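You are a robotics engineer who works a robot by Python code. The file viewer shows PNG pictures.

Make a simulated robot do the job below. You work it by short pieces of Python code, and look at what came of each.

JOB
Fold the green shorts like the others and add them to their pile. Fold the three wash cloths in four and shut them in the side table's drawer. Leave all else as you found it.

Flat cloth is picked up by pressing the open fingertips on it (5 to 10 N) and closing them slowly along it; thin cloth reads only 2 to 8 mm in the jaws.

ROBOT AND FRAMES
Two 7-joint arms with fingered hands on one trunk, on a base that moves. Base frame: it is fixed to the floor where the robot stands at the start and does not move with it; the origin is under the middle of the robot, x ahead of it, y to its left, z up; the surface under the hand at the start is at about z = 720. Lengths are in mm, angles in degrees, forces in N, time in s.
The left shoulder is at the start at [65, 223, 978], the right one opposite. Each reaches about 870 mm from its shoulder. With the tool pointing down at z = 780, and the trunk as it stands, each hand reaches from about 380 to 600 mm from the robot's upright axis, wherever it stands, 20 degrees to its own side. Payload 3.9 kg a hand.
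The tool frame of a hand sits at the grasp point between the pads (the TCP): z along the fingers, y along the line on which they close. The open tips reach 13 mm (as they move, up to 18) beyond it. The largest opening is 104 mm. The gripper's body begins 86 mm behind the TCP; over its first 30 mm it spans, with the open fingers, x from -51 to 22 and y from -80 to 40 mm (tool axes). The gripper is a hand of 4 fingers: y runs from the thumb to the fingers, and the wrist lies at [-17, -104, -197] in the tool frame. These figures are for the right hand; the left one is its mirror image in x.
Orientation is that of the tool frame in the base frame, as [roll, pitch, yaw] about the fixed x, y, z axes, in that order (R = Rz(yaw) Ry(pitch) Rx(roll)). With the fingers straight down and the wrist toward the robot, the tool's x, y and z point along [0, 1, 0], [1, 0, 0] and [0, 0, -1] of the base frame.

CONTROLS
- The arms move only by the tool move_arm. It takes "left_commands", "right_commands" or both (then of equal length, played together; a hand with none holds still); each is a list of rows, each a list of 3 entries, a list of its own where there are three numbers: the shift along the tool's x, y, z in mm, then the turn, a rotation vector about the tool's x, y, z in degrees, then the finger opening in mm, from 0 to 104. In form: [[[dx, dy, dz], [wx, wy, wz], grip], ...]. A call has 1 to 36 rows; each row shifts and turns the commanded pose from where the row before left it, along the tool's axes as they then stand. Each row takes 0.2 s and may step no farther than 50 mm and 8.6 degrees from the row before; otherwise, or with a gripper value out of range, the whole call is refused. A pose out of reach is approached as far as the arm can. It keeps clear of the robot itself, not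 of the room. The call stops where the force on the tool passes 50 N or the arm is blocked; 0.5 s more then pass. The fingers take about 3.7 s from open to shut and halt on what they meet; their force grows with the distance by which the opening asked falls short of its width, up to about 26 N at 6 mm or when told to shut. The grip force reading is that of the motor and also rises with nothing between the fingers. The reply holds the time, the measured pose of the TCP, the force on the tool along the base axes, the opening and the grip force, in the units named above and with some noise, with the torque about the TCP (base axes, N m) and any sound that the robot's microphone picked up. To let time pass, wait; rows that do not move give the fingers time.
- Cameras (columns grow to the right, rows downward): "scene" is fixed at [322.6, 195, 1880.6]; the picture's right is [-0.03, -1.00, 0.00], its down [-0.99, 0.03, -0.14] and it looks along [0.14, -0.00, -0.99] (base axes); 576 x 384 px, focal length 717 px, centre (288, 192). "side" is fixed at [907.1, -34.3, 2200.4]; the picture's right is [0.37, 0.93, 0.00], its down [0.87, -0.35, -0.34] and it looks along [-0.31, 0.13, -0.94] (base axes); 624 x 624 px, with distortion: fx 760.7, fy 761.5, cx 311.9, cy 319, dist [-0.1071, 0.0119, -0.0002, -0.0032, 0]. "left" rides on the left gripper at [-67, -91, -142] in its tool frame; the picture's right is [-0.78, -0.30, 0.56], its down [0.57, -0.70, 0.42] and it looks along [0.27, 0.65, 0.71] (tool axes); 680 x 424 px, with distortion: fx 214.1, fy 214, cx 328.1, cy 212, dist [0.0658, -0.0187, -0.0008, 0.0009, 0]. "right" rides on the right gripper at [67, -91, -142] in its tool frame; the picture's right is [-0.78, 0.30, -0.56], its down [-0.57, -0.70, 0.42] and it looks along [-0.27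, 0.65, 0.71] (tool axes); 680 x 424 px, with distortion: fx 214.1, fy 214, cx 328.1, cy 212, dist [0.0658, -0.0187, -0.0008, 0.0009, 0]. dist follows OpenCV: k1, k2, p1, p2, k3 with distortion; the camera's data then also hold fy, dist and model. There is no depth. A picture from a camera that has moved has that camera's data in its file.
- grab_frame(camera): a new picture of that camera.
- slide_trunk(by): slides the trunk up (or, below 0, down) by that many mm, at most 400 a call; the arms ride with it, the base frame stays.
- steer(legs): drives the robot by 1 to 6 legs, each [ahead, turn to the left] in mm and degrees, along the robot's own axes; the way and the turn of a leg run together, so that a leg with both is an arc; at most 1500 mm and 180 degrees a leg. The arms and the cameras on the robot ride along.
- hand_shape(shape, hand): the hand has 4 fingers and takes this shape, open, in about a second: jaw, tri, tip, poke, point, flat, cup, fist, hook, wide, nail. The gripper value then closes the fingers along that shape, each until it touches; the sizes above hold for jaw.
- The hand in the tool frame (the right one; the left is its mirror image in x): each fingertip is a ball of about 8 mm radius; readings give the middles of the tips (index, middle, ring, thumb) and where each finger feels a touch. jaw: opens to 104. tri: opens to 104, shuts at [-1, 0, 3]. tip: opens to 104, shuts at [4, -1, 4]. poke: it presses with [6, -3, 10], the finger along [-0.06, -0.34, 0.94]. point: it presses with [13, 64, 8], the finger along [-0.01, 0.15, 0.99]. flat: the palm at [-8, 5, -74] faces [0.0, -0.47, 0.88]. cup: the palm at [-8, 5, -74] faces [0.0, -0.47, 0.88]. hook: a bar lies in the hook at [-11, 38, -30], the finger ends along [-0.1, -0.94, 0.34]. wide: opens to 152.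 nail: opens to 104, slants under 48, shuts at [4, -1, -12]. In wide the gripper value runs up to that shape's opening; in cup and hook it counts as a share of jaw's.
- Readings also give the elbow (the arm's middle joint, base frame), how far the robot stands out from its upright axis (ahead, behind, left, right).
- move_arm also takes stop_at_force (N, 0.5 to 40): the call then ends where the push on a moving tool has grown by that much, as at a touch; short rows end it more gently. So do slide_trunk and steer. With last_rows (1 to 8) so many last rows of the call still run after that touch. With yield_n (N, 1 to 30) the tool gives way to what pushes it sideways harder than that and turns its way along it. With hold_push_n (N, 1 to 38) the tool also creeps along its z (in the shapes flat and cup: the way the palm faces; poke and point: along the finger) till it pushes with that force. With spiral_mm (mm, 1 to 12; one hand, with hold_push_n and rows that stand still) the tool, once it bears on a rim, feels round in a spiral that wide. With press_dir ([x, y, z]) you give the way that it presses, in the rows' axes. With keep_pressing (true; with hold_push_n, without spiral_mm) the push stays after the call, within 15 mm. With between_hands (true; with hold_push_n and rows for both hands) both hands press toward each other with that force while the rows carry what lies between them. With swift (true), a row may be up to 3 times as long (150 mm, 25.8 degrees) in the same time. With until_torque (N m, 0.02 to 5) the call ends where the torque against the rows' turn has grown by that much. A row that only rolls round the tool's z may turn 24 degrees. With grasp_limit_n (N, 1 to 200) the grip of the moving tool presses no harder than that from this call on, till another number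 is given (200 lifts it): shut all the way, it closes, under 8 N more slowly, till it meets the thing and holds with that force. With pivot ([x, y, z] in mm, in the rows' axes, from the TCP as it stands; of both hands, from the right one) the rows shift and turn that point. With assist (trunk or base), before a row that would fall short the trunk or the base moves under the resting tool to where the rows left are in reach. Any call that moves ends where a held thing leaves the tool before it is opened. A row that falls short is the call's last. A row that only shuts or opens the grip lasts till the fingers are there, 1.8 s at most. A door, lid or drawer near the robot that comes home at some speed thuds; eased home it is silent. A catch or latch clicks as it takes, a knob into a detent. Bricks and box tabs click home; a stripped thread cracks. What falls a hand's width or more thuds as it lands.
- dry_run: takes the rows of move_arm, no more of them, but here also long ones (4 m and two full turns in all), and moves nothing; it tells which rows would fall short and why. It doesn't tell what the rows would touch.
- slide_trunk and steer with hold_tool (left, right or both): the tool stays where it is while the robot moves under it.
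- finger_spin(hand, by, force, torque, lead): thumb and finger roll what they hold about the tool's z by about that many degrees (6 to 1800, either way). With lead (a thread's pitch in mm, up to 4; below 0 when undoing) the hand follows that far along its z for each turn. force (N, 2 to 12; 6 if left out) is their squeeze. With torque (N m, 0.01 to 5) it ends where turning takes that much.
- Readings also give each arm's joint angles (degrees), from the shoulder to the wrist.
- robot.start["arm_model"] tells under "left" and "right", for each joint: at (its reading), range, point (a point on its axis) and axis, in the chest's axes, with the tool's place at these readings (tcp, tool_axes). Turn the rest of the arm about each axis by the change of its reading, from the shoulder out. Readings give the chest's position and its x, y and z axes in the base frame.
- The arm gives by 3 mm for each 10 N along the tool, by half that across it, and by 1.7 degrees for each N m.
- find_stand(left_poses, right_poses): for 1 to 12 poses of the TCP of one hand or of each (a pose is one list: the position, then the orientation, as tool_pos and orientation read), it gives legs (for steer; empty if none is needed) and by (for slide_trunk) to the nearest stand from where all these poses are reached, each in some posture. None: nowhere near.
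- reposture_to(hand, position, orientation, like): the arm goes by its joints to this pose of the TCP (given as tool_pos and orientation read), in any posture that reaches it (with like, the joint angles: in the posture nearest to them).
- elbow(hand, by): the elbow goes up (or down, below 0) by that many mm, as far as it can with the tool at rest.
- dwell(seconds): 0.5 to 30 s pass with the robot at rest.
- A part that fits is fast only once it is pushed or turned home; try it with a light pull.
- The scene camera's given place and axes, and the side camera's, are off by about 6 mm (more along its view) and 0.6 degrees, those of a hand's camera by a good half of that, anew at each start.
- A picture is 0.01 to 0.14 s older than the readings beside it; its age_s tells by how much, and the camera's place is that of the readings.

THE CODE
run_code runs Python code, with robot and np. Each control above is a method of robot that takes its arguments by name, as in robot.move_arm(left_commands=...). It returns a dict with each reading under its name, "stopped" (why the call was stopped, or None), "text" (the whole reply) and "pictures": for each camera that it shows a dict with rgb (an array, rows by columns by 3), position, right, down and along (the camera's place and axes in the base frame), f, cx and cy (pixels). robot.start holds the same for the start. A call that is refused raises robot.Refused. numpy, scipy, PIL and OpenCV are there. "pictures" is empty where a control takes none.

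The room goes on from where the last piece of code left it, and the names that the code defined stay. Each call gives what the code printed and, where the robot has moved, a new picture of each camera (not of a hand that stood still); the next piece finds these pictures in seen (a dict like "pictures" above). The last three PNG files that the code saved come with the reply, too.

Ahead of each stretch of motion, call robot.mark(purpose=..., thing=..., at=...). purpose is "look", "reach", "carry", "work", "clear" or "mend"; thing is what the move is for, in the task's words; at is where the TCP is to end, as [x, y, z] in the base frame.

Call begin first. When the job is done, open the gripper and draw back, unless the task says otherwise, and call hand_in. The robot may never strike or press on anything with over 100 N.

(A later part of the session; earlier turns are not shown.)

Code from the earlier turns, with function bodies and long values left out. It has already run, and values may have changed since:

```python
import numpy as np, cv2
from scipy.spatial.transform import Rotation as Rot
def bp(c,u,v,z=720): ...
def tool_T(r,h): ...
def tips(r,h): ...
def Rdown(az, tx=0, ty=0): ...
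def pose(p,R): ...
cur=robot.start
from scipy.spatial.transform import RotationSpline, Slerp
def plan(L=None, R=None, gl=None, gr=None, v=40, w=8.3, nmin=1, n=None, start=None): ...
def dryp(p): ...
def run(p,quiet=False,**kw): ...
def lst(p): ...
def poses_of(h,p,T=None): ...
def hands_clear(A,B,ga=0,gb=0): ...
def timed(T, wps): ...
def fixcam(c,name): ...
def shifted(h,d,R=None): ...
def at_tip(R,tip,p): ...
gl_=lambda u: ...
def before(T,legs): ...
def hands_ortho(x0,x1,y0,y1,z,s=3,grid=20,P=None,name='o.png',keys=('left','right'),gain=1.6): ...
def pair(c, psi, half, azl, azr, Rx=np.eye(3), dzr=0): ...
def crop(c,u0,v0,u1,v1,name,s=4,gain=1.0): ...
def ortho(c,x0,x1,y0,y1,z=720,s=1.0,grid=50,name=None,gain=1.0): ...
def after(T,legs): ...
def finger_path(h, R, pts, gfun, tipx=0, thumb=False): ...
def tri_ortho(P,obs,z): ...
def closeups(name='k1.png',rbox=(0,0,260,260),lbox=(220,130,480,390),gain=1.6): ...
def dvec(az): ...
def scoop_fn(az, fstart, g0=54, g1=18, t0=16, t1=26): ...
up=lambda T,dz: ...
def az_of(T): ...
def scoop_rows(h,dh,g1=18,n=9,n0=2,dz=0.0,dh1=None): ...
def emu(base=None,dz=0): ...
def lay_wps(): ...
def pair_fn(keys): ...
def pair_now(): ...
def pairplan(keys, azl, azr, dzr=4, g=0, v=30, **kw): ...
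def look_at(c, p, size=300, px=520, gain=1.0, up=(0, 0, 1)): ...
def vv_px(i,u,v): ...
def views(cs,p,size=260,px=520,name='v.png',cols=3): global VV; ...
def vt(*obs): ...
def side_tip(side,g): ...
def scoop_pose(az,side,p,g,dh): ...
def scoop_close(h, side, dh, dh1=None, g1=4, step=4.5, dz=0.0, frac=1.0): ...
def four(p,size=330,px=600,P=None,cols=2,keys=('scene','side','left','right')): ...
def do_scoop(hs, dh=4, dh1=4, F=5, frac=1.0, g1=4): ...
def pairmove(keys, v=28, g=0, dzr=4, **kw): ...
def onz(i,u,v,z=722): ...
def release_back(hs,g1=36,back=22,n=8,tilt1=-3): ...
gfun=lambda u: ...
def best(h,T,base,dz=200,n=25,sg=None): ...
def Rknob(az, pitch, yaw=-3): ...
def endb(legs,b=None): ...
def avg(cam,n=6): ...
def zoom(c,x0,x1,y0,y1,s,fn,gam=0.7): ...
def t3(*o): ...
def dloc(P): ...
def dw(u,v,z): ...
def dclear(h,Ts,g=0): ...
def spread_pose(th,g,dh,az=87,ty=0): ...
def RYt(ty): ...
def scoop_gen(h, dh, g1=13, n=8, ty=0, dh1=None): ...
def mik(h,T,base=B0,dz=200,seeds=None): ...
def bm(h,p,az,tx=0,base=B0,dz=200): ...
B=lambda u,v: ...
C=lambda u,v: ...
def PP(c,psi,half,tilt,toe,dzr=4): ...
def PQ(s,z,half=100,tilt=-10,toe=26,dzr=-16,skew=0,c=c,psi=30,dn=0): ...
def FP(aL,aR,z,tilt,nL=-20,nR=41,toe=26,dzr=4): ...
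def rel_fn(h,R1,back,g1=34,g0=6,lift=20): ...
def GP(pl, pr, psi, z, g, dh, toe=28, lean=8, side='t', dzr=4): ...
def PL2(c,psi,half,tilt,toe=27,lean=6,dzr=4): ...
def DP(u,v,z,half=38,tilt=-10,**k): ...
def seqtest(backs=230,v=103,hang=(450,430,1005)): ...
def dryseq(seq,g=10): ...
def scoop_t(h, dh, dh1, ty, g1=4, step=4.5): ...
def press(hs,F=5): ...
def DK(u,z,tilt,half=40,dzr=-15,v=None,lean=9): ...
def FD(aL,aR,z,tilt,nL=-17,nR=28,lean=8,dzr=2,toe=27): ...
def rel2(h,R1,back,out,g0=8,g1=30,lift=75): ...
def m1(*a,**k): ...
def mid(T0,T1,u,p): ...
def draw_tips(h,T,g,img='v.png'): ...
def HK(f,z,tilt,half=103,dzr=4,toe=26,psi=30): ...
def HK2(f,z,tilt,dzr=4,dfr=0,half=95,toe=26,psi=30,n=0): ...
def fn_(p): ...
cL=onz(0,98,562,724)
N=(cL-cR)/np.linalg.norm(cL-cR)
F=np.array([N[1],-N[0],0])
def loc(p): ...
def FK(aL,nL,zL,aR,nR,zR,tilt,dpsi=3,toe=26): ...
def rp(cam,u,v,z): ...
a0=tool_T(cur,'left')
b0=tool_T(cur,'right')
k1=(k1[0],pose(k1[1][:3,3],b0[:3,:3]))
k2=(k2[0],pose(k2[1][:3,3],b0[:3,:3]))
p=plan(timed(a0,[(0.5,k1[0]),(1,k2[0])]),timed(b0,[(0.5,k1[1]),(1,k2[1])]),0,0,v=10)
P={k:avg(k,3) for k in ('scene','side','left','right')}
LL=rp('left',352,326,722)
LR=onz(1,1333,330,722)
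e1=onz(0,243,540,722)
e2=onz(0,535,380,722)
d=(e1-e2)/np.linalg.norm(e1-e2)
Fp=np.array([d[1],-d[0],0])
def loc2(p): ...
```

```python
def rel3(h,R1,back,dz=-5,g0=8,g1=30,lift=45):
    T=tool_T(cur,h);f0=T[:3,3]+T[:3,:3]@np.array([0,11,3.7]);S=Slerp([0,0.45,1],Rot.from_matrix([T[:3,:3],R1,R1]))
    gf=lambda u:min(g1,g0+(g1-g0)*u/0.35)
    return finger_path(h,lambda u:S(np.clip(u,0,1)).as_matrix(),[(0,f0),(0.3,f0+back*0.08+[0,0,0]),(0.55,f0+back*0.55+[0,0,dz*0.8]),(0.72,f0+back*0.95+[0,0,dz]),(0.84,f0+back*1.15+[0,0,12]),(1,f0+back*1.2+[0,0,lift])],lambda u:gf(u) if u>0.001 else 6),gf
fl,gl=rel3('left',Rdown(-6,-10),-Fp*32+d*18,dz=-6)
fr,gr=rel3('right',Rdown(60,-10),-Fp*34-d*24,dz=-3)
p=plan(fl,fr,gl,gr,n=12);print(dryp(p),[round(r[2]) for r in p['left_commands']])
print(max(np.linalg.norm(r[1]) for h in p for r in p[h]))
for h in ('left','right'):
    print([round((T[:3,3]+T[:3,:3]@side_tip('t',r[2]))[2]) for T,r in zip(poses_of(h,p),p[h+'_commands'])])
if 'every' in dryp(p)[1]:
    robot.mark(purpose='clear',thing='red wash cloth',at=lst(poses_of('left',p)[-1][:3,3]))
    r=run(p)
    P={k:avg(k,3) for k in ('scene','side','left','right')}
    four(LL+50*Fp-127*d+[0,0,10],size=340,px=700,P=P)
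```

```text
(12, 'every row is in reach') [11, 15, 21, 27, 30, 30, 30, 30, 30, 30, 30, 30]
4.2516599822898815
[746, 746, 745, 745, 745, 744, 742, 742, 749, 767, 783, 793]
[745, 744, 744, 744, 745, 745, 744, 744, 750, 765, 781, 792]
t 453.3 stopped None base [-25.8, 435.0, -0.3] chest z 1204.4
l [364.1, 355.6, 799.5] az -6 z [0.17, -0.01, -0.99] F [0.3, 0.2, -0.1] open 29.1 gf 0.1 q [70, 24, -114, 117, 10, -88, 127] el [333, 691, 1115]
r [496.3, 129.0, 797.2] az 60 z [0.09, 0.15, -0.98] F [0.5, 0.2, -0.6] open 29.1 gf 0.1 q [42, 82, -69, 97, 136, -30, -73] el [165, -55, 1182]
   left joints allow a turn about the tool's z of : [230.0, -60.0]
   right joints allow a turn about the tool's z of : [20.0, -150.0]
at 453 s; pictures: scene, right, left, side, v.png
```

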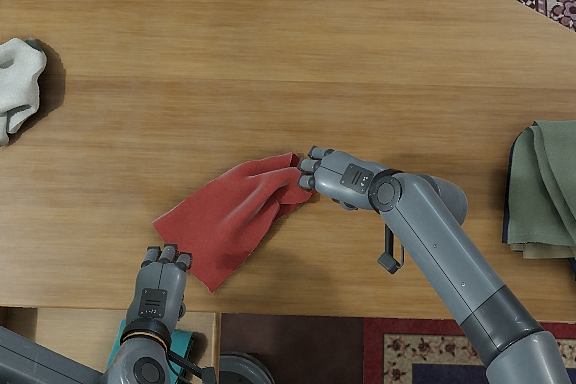

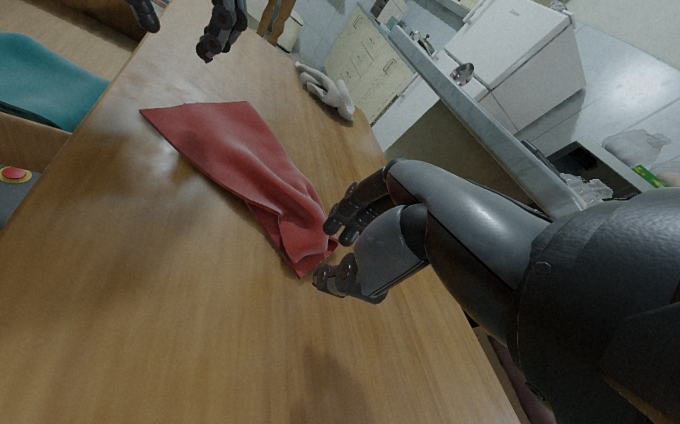

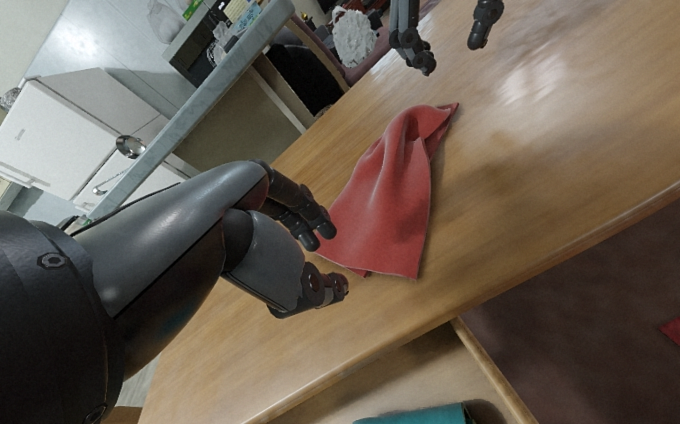

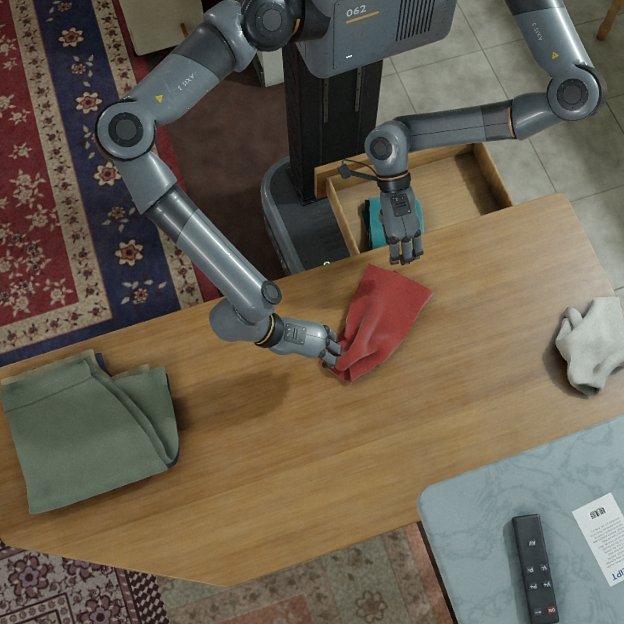

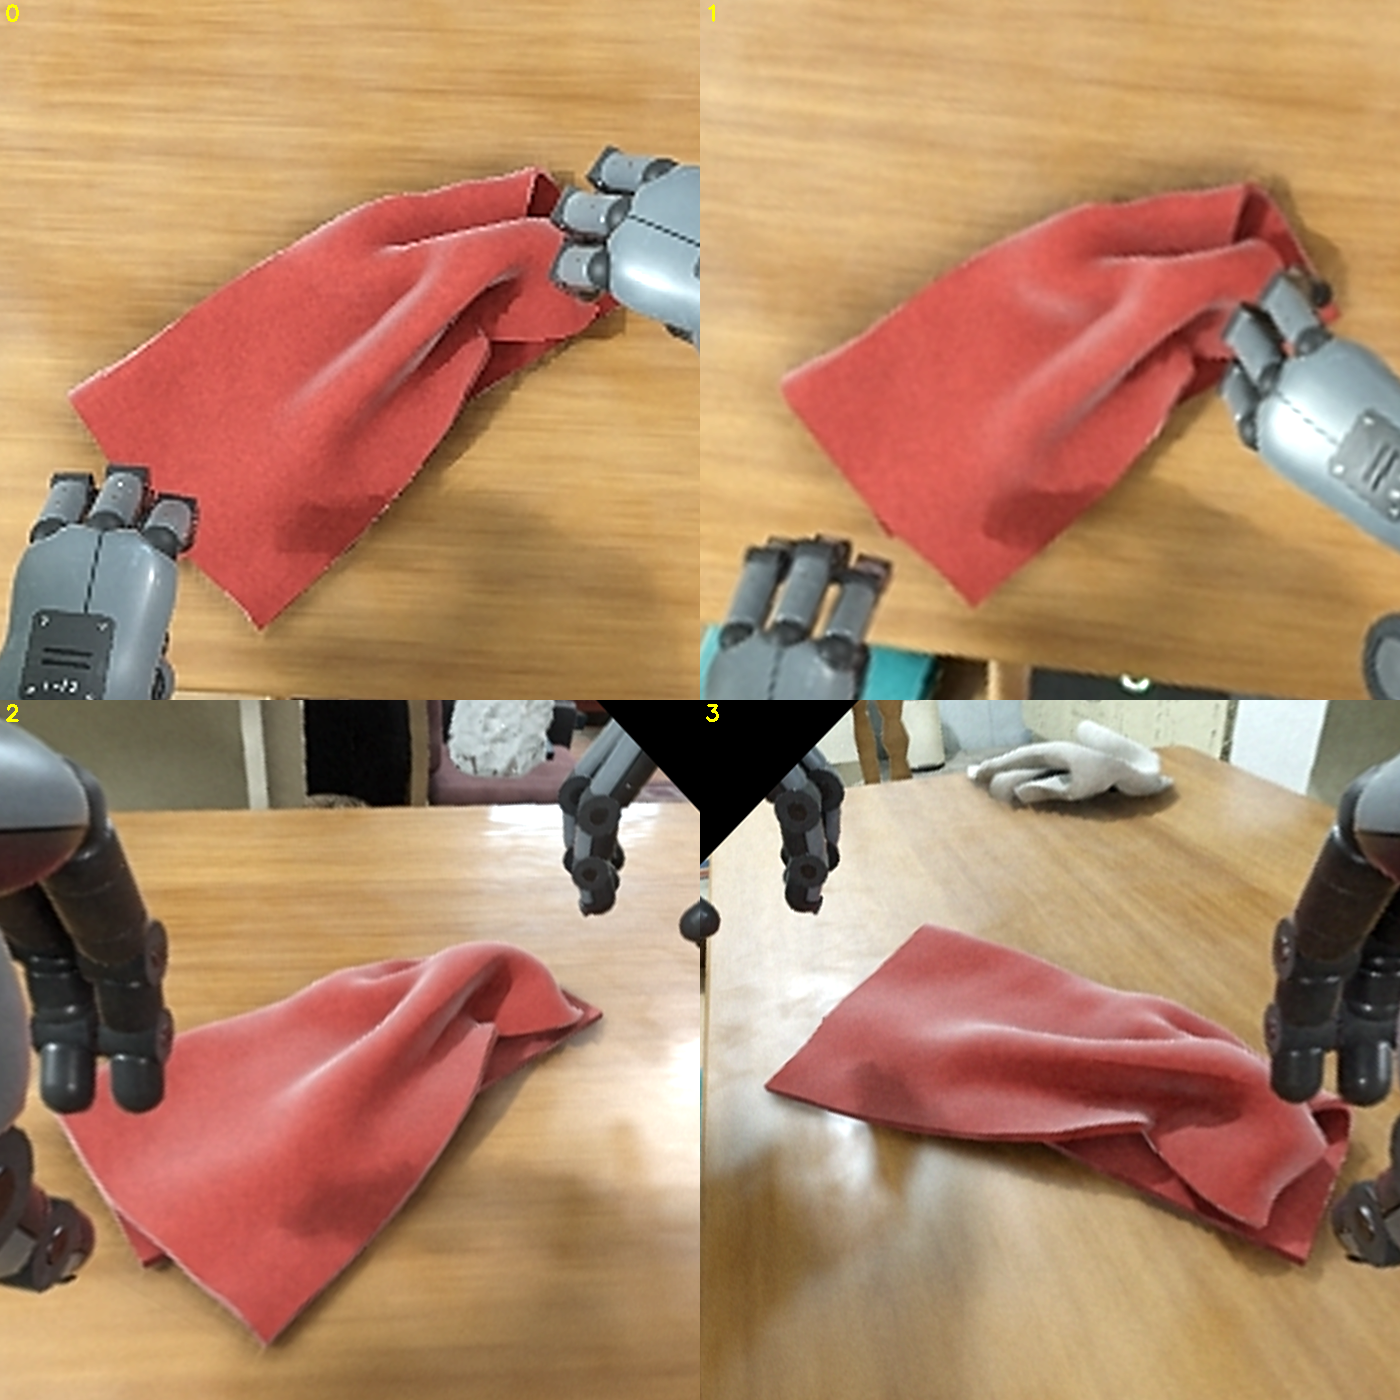

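```python
Dq=vt((2,268,1345),(3,765,1087),(0,261,629),(1,975,606));print('D',Dq)
print('D own cams',onz(2,268,1345,721),onz(3,765,1087,726),onz(0,261,629,722),onz(1,975,606,722))
print('LL',onz(2,143,1268,721),onz(1,888,534,722))
print('foldL',vt((0,68,397),(1,779,383),(3,925,925)))
print('LR',onz(3,1302,1264,725),onz(2,603,1016,722),onz(1,1338,313,722))
print('A',vt((3,1262,1228),(2,570,1022)))
print('foldR',vt((0,535,168),(1,1248,183)))
LL=onz(2,143,1268,721);LR=onz(1,1338,313,722);print(np.linalg.norm(LL-LR))
d=(LL-LR);d[2]=0;d/=np.linalg.norm(d);Fp=np.array([d[1],-d[0],0]);print('heading',np.degrees(np.arctan2(Fp[1],Fp[0])))
print('D',loc2(Dq[0]),'foldL',loc2(onz(0,68,397,730)))
```

```text
D (array([347. , 316.6, 723.8]), array([2.7, 5.5, 2.1, 3.7]))
D own cams [345.6 315.5 721. ] [352.8 314.6 726. ] [346.9 319.  722. ] [342.7 315.7 722. ]
LL [378.1 360.2 721. ] [377.7 360.5 722. ]
foldL (array([459.3, 410.8, 740. ]), array([1.1, 0.7, 1.2]))
LR [513.5 136.3 725. ] [509.5 132.9 722. ] [505.2 136.4 722. ]
A (array([509.2, 153.3, 722.7]), array([2.8, 2.8]))
foldR (array([569.5, 182.1, 730.5]), array([2.6, 2.6]))
257.31458992796513
heading 29.58681811399861
D [-49. -23. 724.] foldL [ 97.   6. 730.]
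at 453 s; pictures: none, as the robot has not moved
```

```python
Dp=np.array([351,315,0.]);azr=-22
TR=scoop_pose(azr,'t',Dp+10*dvec(40)+13*dvec(130)+[0,0,736],44,7)@RYt(5)
psi=29.6
HLp=scoop_pose(psi-90-27,'t',LL*[1,1,0]+125*Fp+40*d+[0,0,795],44,9.5)@RYt(-6)
a0=tool_T(cur,'left');b0=tool_T(cur,'right')
fl=timed(a0,[(0.75,HLp),(1,HLp)])
fr=timed(b0,[(0.45,mid(b0,TR,0.55,(420,232,805))),(0.8,pose(TR[:3,3]+[0,-6,32],TR[:3,:3])),(1,TR)])
p=plan(fl,fr,44,44,v=34);print(dryp(p))
Ls=poses_of('left',p);Rs=poses_of('right',p)
print([round(hands_clear(x,y,44,44)) for x,y in zip(Ls,Rs)],dclear('right',Rs,44))
print(TR[:3,3],HLp[:3,3])
```

```text
(15, 'every row is in reach')
[175, 161, 146, 133, 123, 114, 106, 97, 87, 80, 77, 78, 76, 76, 77] {'top': 3, 'rwall': 60, 'lwall': 333, 'front': 231, 'panel': 212}
[378.5 320.  742.5] [468.5 426.6 802.7]
at 453 s; pictures: scene, side
```

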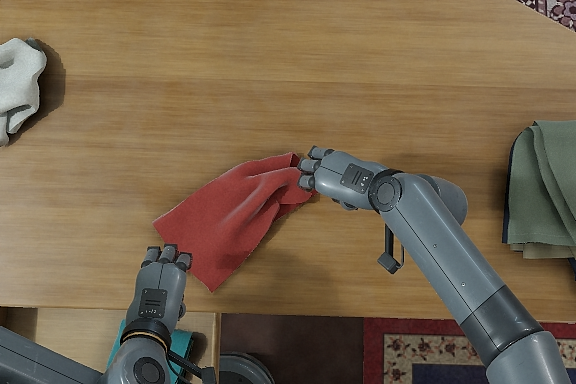

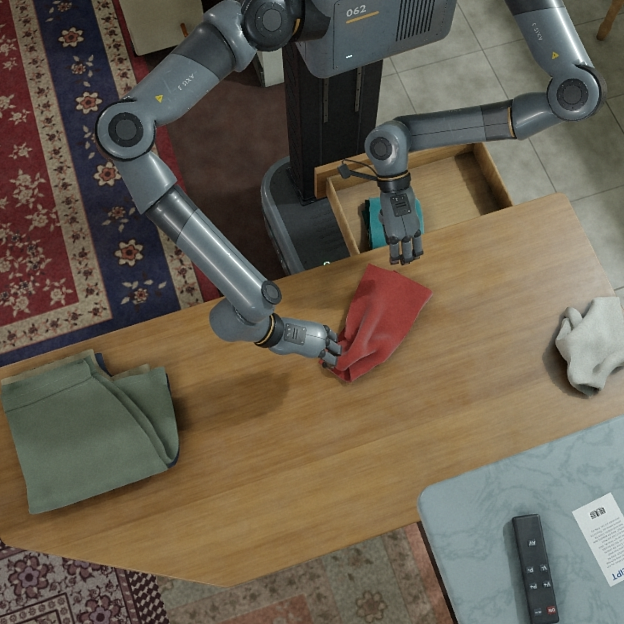

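```python
fr=timed(b0,[(0.45,mid(b0,TR,0.55,(420,232,805))),(0.8,pose(TR[:3,3]+[0,-6,36],TR[:3,:3])),(1,up(TR,7))])
p=plan(fl,fr,44,44,v=34);print(dryp(p))
robot.mark(purpose='mend',thing='red wash cloth',at=lst(TR[:3,3]))
r=run(p)
P={k:avg(k,3) for k in ('scene','side','left','right')}
four(np.array([385,335,725]),size=200,px=600,P=P)
print(tips(cur,'right').round())
```

```text
(15, 'every row is in reach')
t 457.6 stopped None base [-25.8, 435.1, -0.3] chest z 1204.9
l [468.9, 425.6, 802.8] az -88 z [-0.09, -0.18, -0.98] F [-0.3, 0.3, 0.0] open 42.6 gf 0.0 q [67, 46, -102, 81, -25, 32, 88] el [306, 796, 1146]
r [378.4, 320.3, 749.1] az -22 z [0.16, 0.02, -0.99] F [0.4, -0.3, -0.7] open 41.8 gf 0.0 q [-23, 12, -42, 112, -45, -63, 70] el [-57, 178, 932]
   left joints allow a turn about the tool's z of : [360.0, -220.0]
   right joints allow a turn about the tool's z of : [30.0, -340.0]
[[409. 318. 750.]
 [402. 299. 747.]
 [394. 279. 751.]
 [352. 332. 742.]]
at 458 s; pictures: scene, right, left, side, v.png
```

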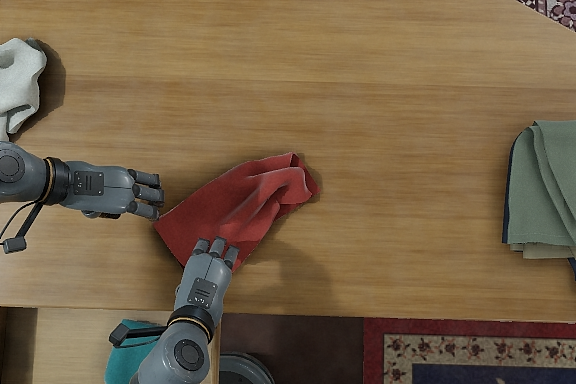

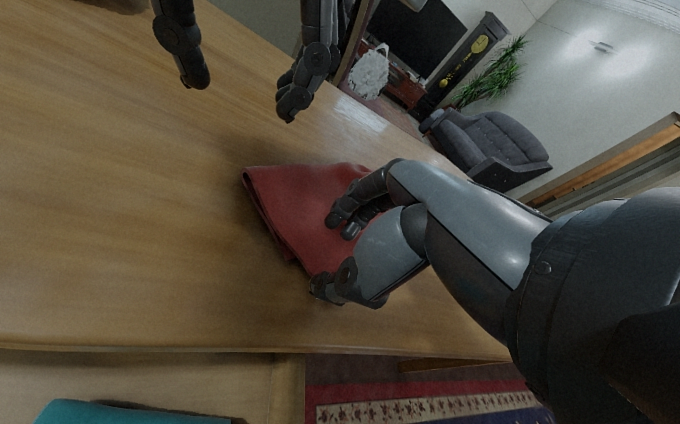

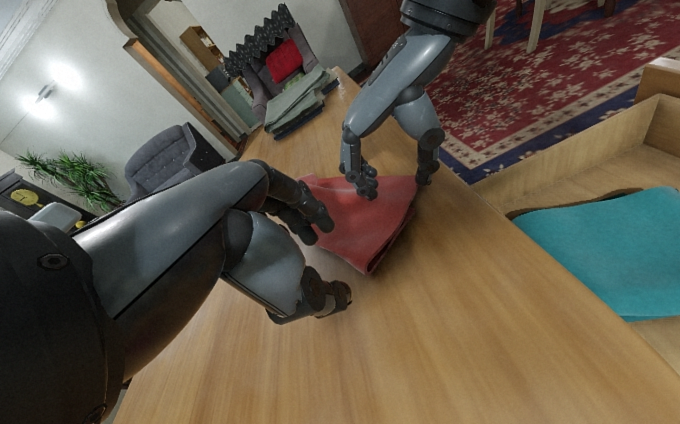

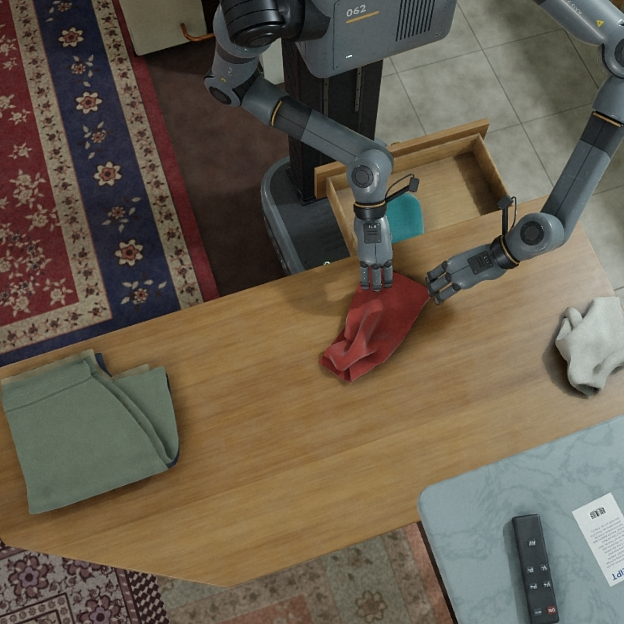

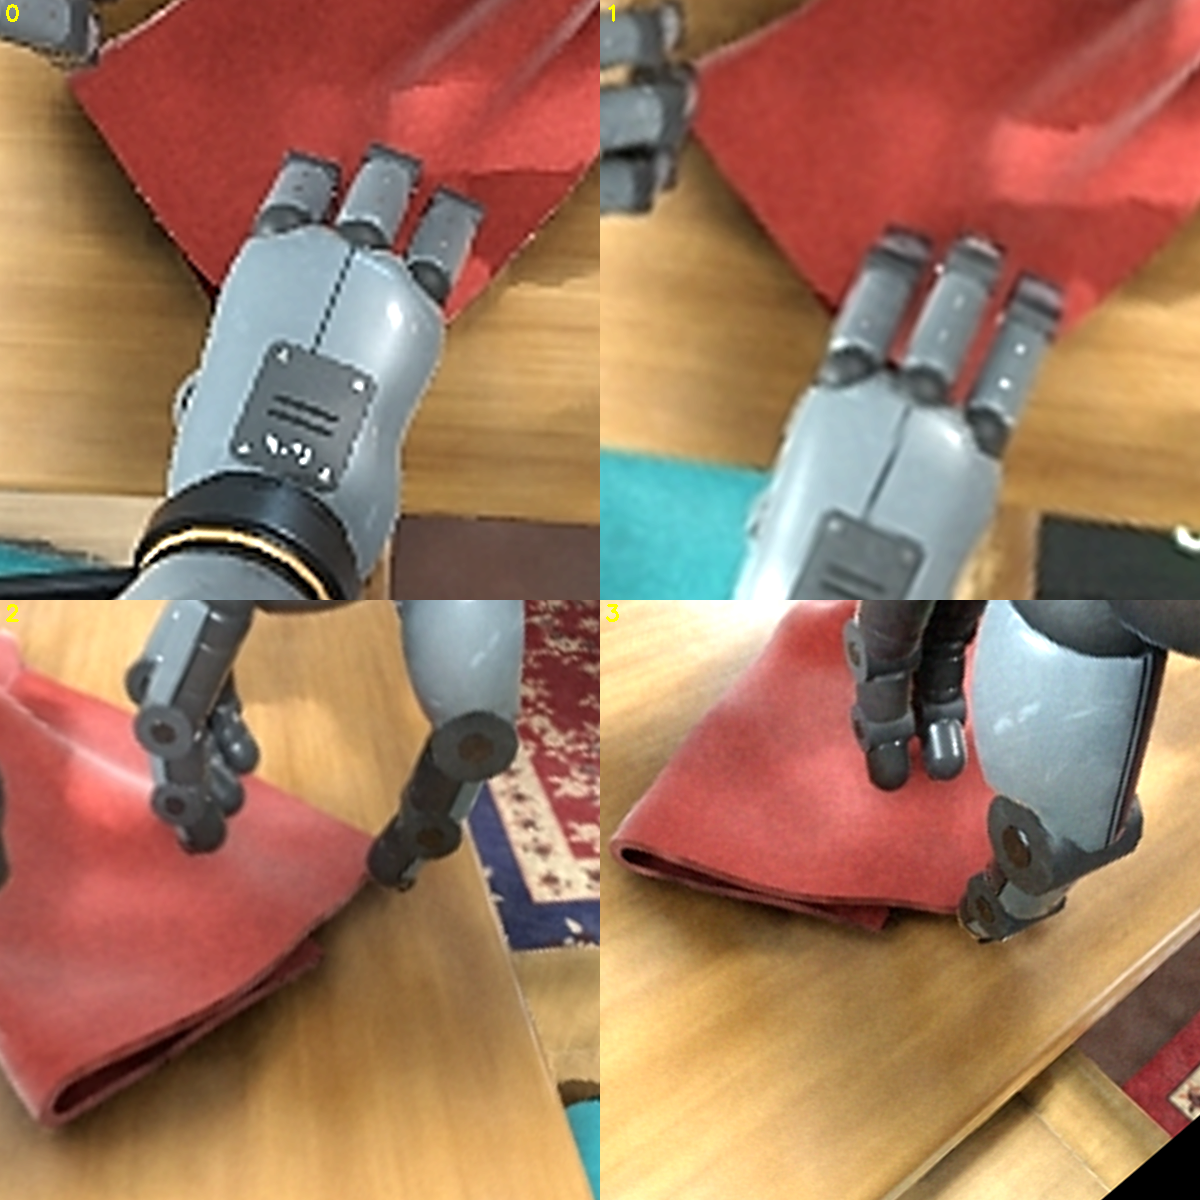

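```python
print([onz(3,u,v,z).round(1) for u,v,z in ((900,909,728),(958,914,727),(882,931,724))])
print([onz(2,u,v,z).round(1) for u,v,z in ((320,932,724),(368,885,722),(322,958,721))], vt((2,322,958),(3,882,931)))
th=tips(cur,'right')[3];e=onz(3,958,914,727);print(th,(th-e)@dvec(130))
print(vt((2,392,868),(3,975,915)))
```

```text
[array([380.6, 338.9, 728. ]), array([367.1, 325.9, 727. ]), array([380.1, 347.2, 724. ])]
[array([380.4, 349.3, 724. ]), array([360.4, 327.9, 722. ]), array([380.9, 357.8, 721. ])] (array([381.7, 347.4, 714.9]), array([4.4, 4.4]))
[351.8 331.7 742.3] 14.321616576307624
(array([356.1, 332.3, 737.8]), array([3.7, 3.7]))
at 458 s; pictures: none, as the robot has not moved
```

```python
T1=scoop_pose(-22,'t',np.array([352.5,330.5,735.]),44,8.5)@RYt(5)
r=run(plan(None,[T1],None,44,n=2),quiet=True)
press(['right'],4)
tc=robot.dwell if False else None
if r is not None and tips(cur,'right')[3][2]<735:
    r=run({'right_commands':scoop_t('right',8.5,6,5)},hold_push_n=4)
P={k:avg(k,3) for k in ('scene','side','left','right')}
four(np.array([395,320,735]),size=160,px=600,P=P)
print(tips(cur,'right').round(),cur['right_fingertips'])
```

```text
right pressed [-0.7, -0.7, 5.7] [739.1 736.2 729.8] [None, None, None, [-0.8, -34.4, 12.8]]
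t 462.4 stopped None base [-25.8, 435.1, -0.3] chest z 1204.9
l [468.3, 426.2, 803.6] az -88 z [-0.09, -0.18, -0.98] F [-0.3, 0.3, 0.1] open 42.6 gf 0.0 q [67, 46, -102, 81, -25, 32, 89] el [306, 797, 1147]
r [399.8, 312.9, 734.3] az -22 z [0.37, -0.05, -0.93] F [-0.6, 0.5, 4.1] open 4.2 gf 26.4 q [-22, 14, -41, 102, -64, -53, 88] el [-54, 167, 933]
   left_mean force : [-0.17, 0.31, 0.08]
   right_mean force : [-0.3, 0.41, 3.46]
   right joints allow a turn about the tool's z of : [40.0, -150.0]
[[412. 317. 736.]
 [407. 299. 735.]
 [396. 283. 734.]
 [401. 314. 738.]] [[7.7, 9.7, 2.1], [-10.5, 10.9, 3.0], [-29.8, 6.7, 0.7], [1.8, 2.0, -2.7]]
at 462 s; pictures: scene, right, side, v.png
```

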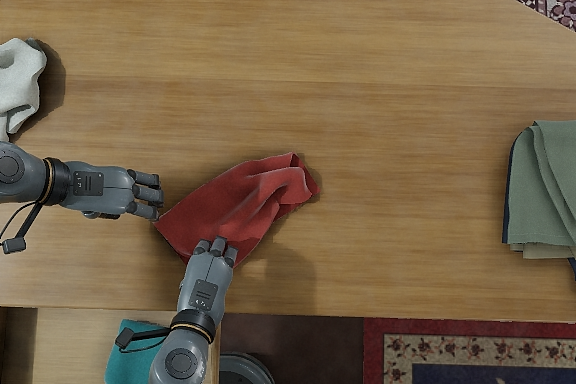

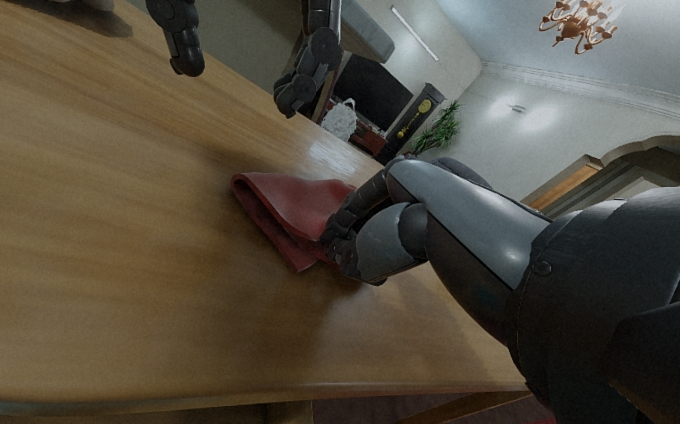

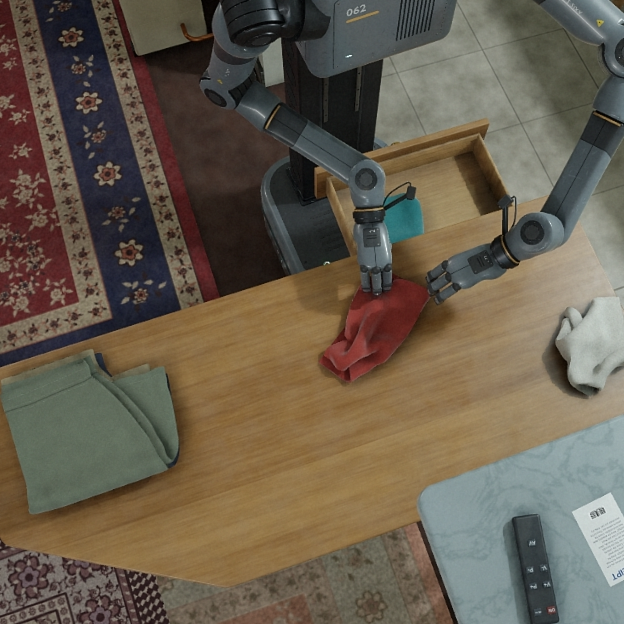

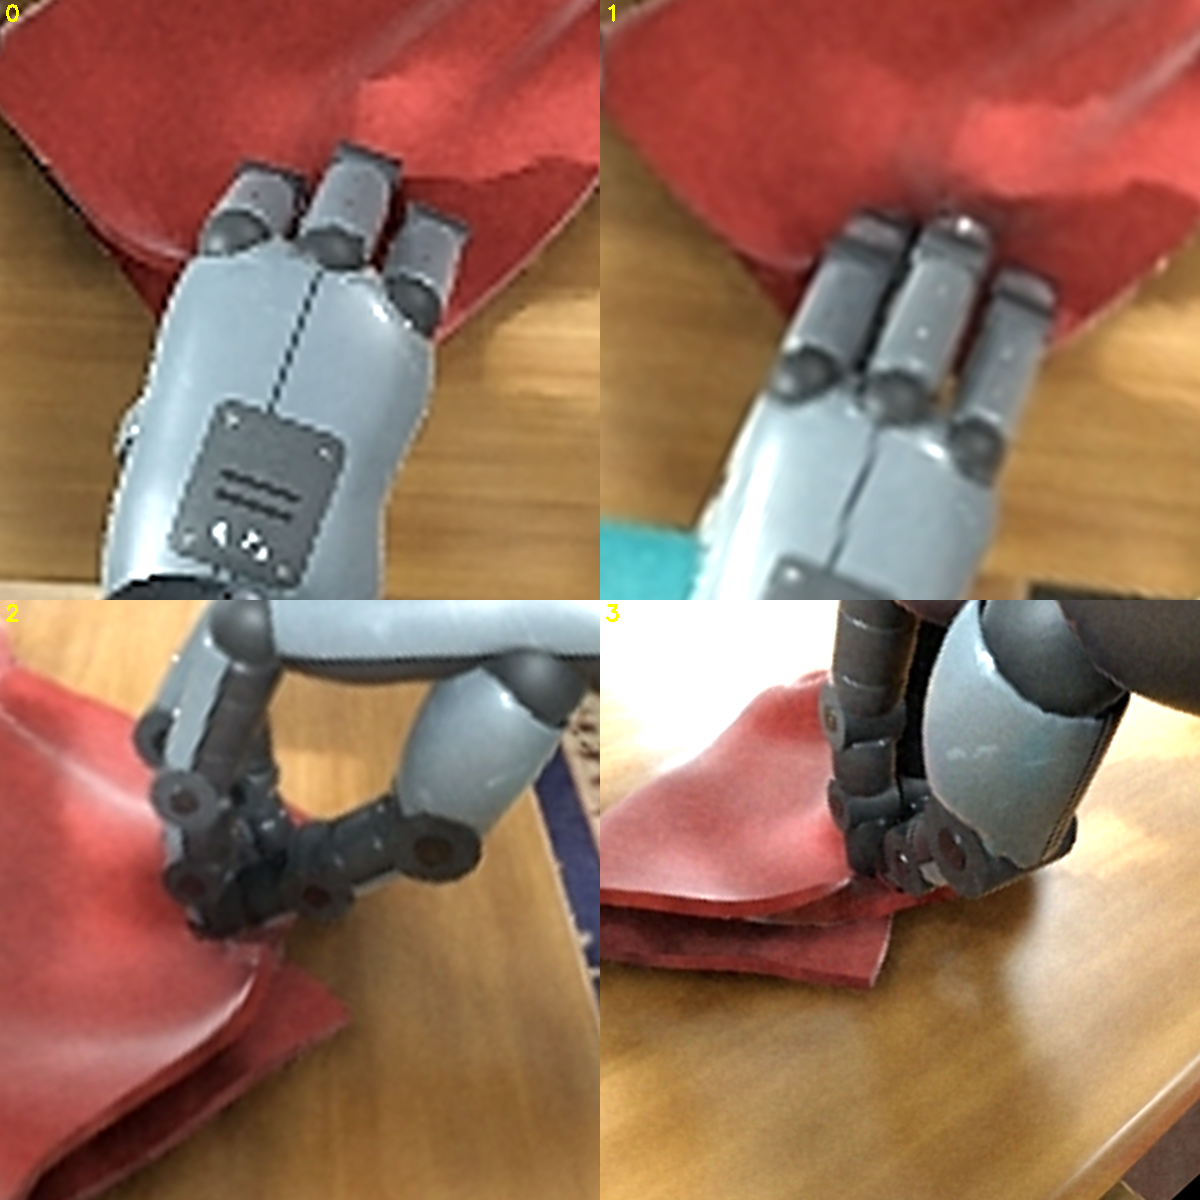

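```python
b0=tool_T(cur,'right')
T1=pose(b0[:3,3]+[-2,2,30],b0[:3,:3])
robot.mark(purpose='mend',thing='red wash cloth',at=lst(T1[:3,3]))
r=run(plan(None,[T1],None,0,v=12))
P={k:avg(k,3) for k in ('scene','side','left','right')}
four(np.array([400,320,745]),size=200,px=600,P=P)
print(tips(cur,'right').round(),cur['right_fingertips'])
```

```text
t 463.6 stopped stopped in row 4 (right hand): the held thing left the tool; the commanded pose is now the measured one base [-25.8, 435.1, -0.3] chest z 1204.7
l [468.8, 425.9, 803.4] az -88 z [-0.09, -0.18, -0.98] F [-0.4, 0.4, 0.1] open 42.6 gf 0.1 q [67, 46, -102, 81, -25, 32, 89] el [306, 797, 1147]
r [398.6, 314.2, 761.5] az -22 z [0.37, -0.05, -0.93] F [0.6, -0.3, -1.7] open 1.9 gf 26.2 q [-24, 14, -42, 108, -62, -55, 83] el [-60, 169, 935]
   right joints allow a turn about the tool's z of : [30.0, -150.0]
   stopped in row 4 (right hand) : the held thing left the tool; the commanded pose is now the measured one
[[410. 318. 764.]
 [401. 301. 761.]
 [392. 284. 760.]
 [401. 313. 765.]] [[7.7, 9.7, 2.1], [-11.4, 6.2, 1.8], [-30.1, 4.4, 0.6], [0.0, 4.2, -2.1]]
at 464 s; pictures: scene, right, side, v.png
```

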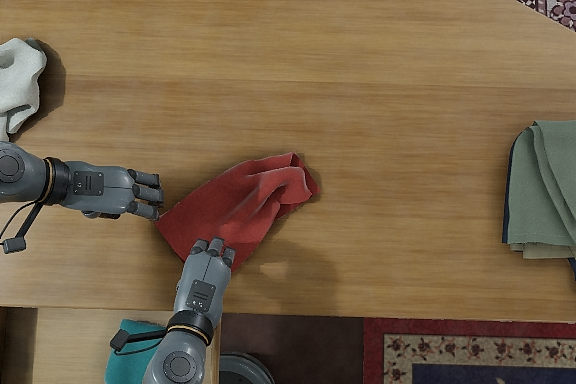

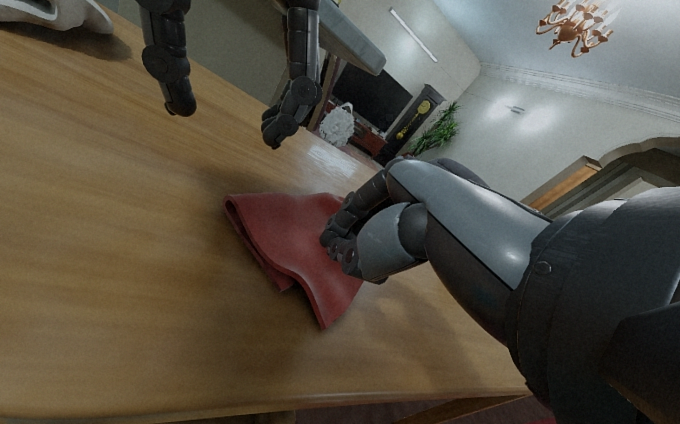

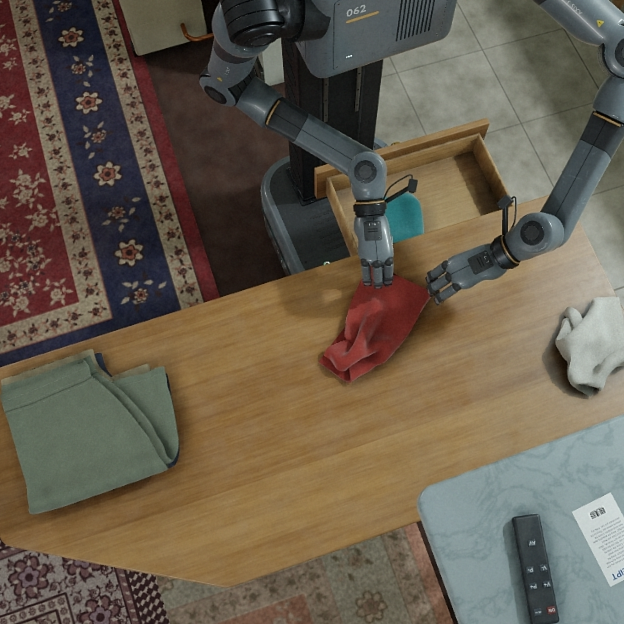

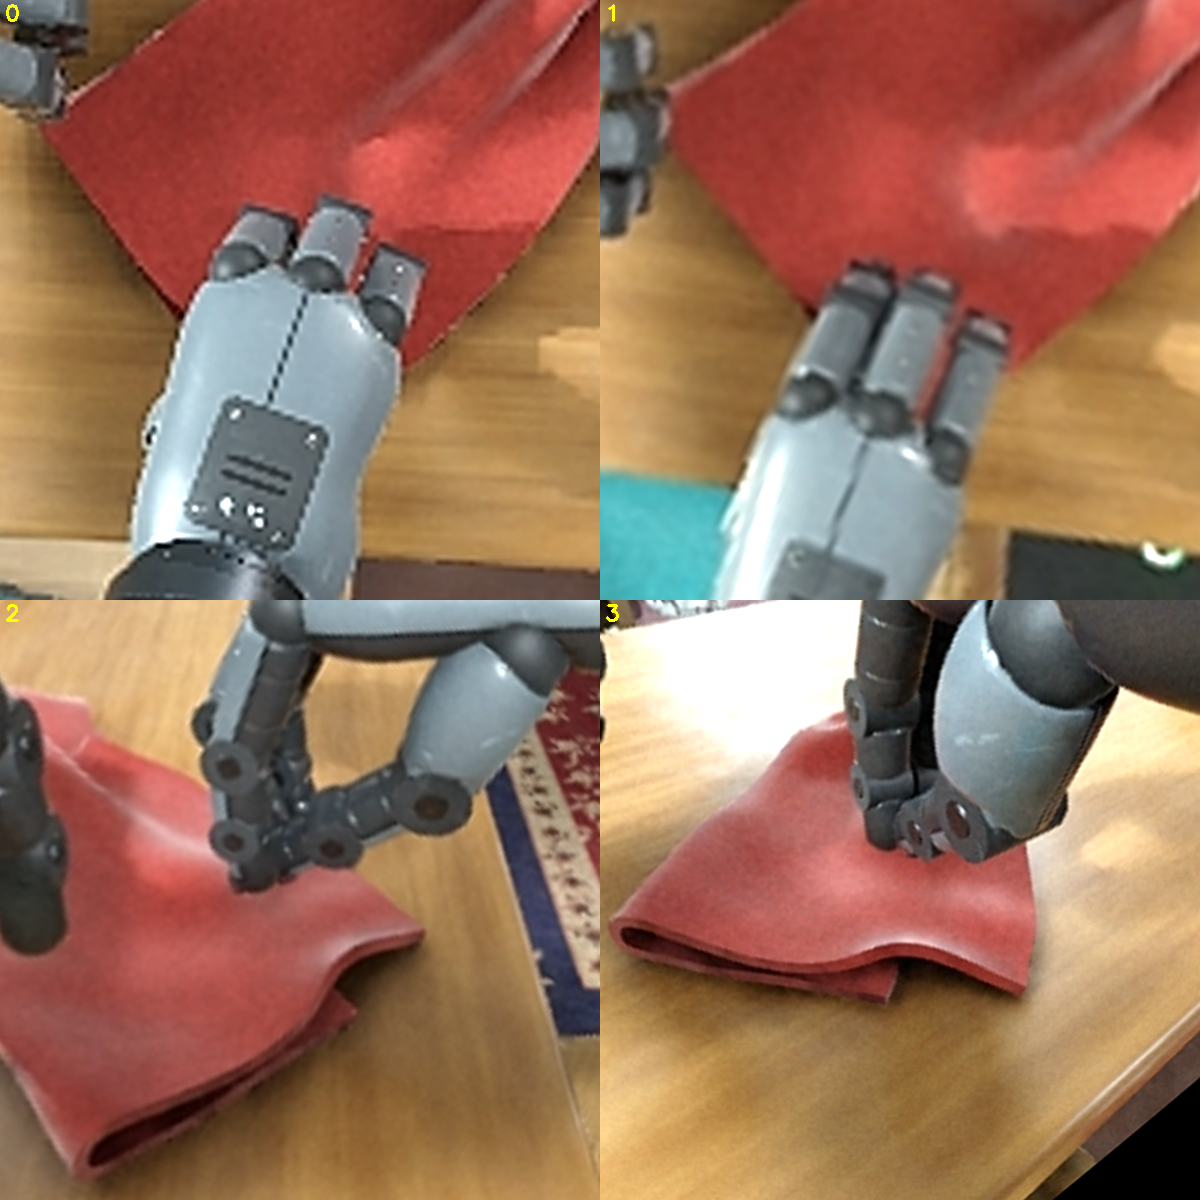

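```python
print('D',vt((2,423,940),(3,1022,996)),onz(3,1022,996,721),onz(2,423,940,719))
print('LL',vt((2,354,1020),(3,887,1002)),onz(3,887,1002,721),onz(2,354,1020,719))
print('LLtop',onz(3,887,992,727))
print('arch',vt((2,345,962),(3,895,947)))
print('fold',vt((2,80,1170),(3,610,928)),onz(3,625,952,721),onz(2,88,1180,719))
print('top edge',onz(3,1037,925,727),onz(3,1030,860,727))
for z in (721,725): print(z,np.linalg.norm(onz(3,1022,996,z)-onz(3,1022,984,z)))
four(np.array([385,340,728]),size=110,px=800,P=P,keys=('left','right'))
```

```text
D (array([355.7, 307.6, 718.9]), array([4.6, 4.6])) [357.4 303.7 721. ] [355.4 314.2 719. ]
LL (array([384.9, 341.6, 715.9]), array([5.2, 5.2])) [385.3 338.9 721. ] [384.  350.8 719. ]
LLtop [384.5 339.4 727. ]
arch (array([387.5, 335.4, 736.5]), array([4.5, 4.5]))
fold (array([466.7, 399.8, 727.3]), array([6.5, 6.5])) [465.6 394.1 721. ] [463. 405. 719.]
top edge [372.4 277.9 727. ] [399.4 247.8 727. ]
721 5.3540428600244425
725 5.207054723853555
at 464 s; pictures: v.png
```

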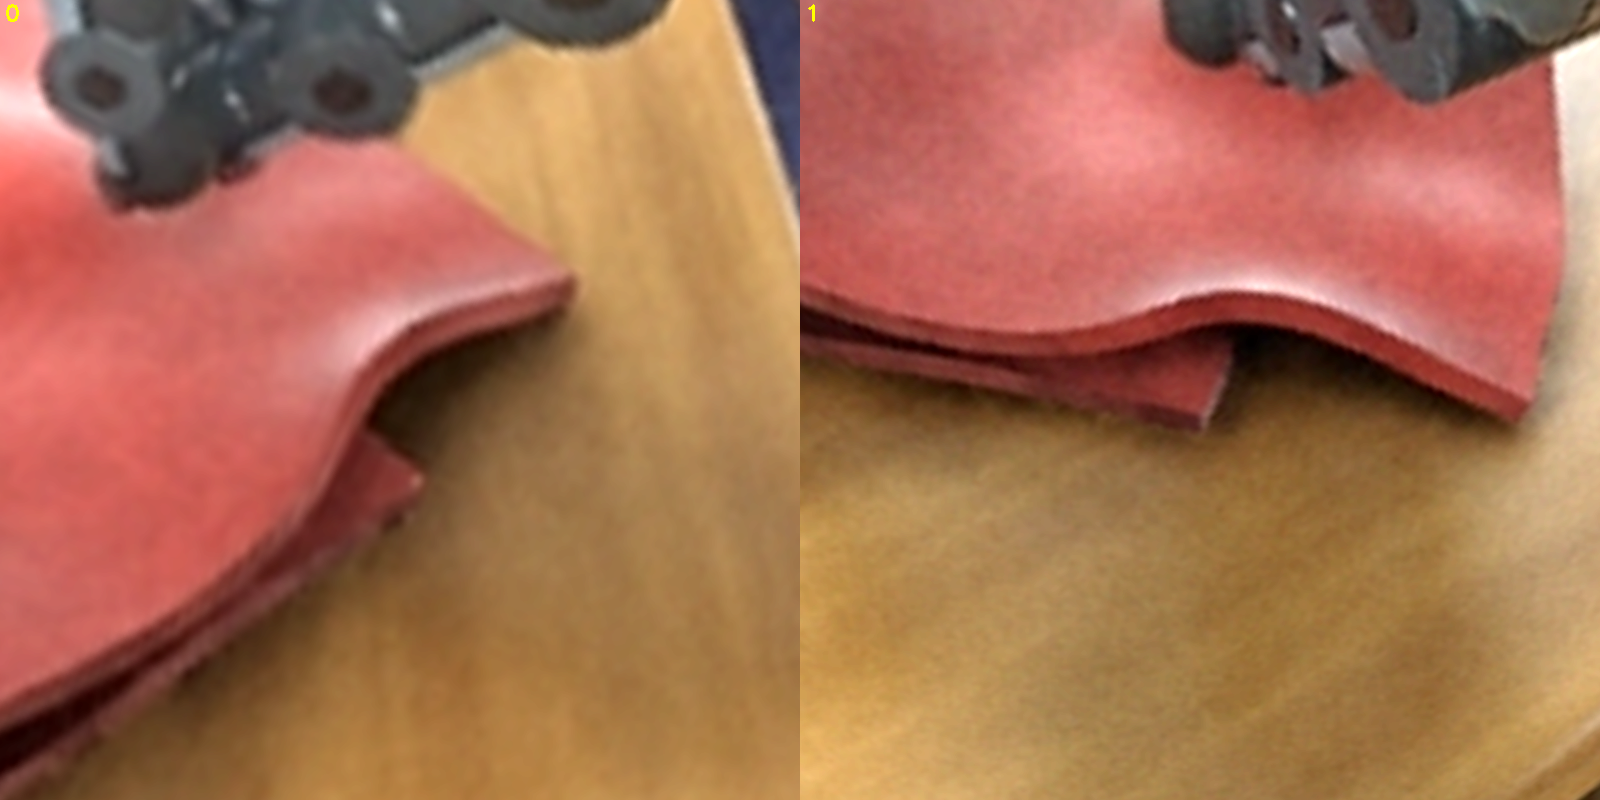

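```python
Dp=np.array([357.4,303.7,0]);Ft=dvec(39);It=dvec(-51)
th=Dp+13*Ft+12*It
T1=scoop_pose(-23,'t',th+[0,0,738],44,3)@RYt(8)
b0=tool_T(cur,'right')
p=plan(None,timed(b0,[(0.65,up(T1,16)),(1,T1)]),None,lambda u:min(44,12+u*60),n=6);print(dryp(p),[round(r[2]) for r in p['right_commands']])
robot.mark(purpose='mend',thing='red wash cloth',at=lst(T1[:3,3]))
r=run(p,quiet=True)
press(['right'],7)
print(tips(cur,'right').round(1),cur['right_opening'])
P={k:avg(k,3) for k in ('scene','side','left','right')}
four(np.array([395,305,730]),size=170,px=600,P=P,keys=('left','right'))
```

```text
(6, 'every row is in reach') [18, 29, 42, 44, 44, 44]
right pressed [-0.9, -0.4, 7.2] [737.6 734.3 732.4] None
[[435.1 288.  737.6]
 [426.  269.6 734.3]
 [419.7 249.9 735.8]
 [375.8 303.9 732.4]] 44.0
at 466 s; pictures: scene, right, side, v.png
```

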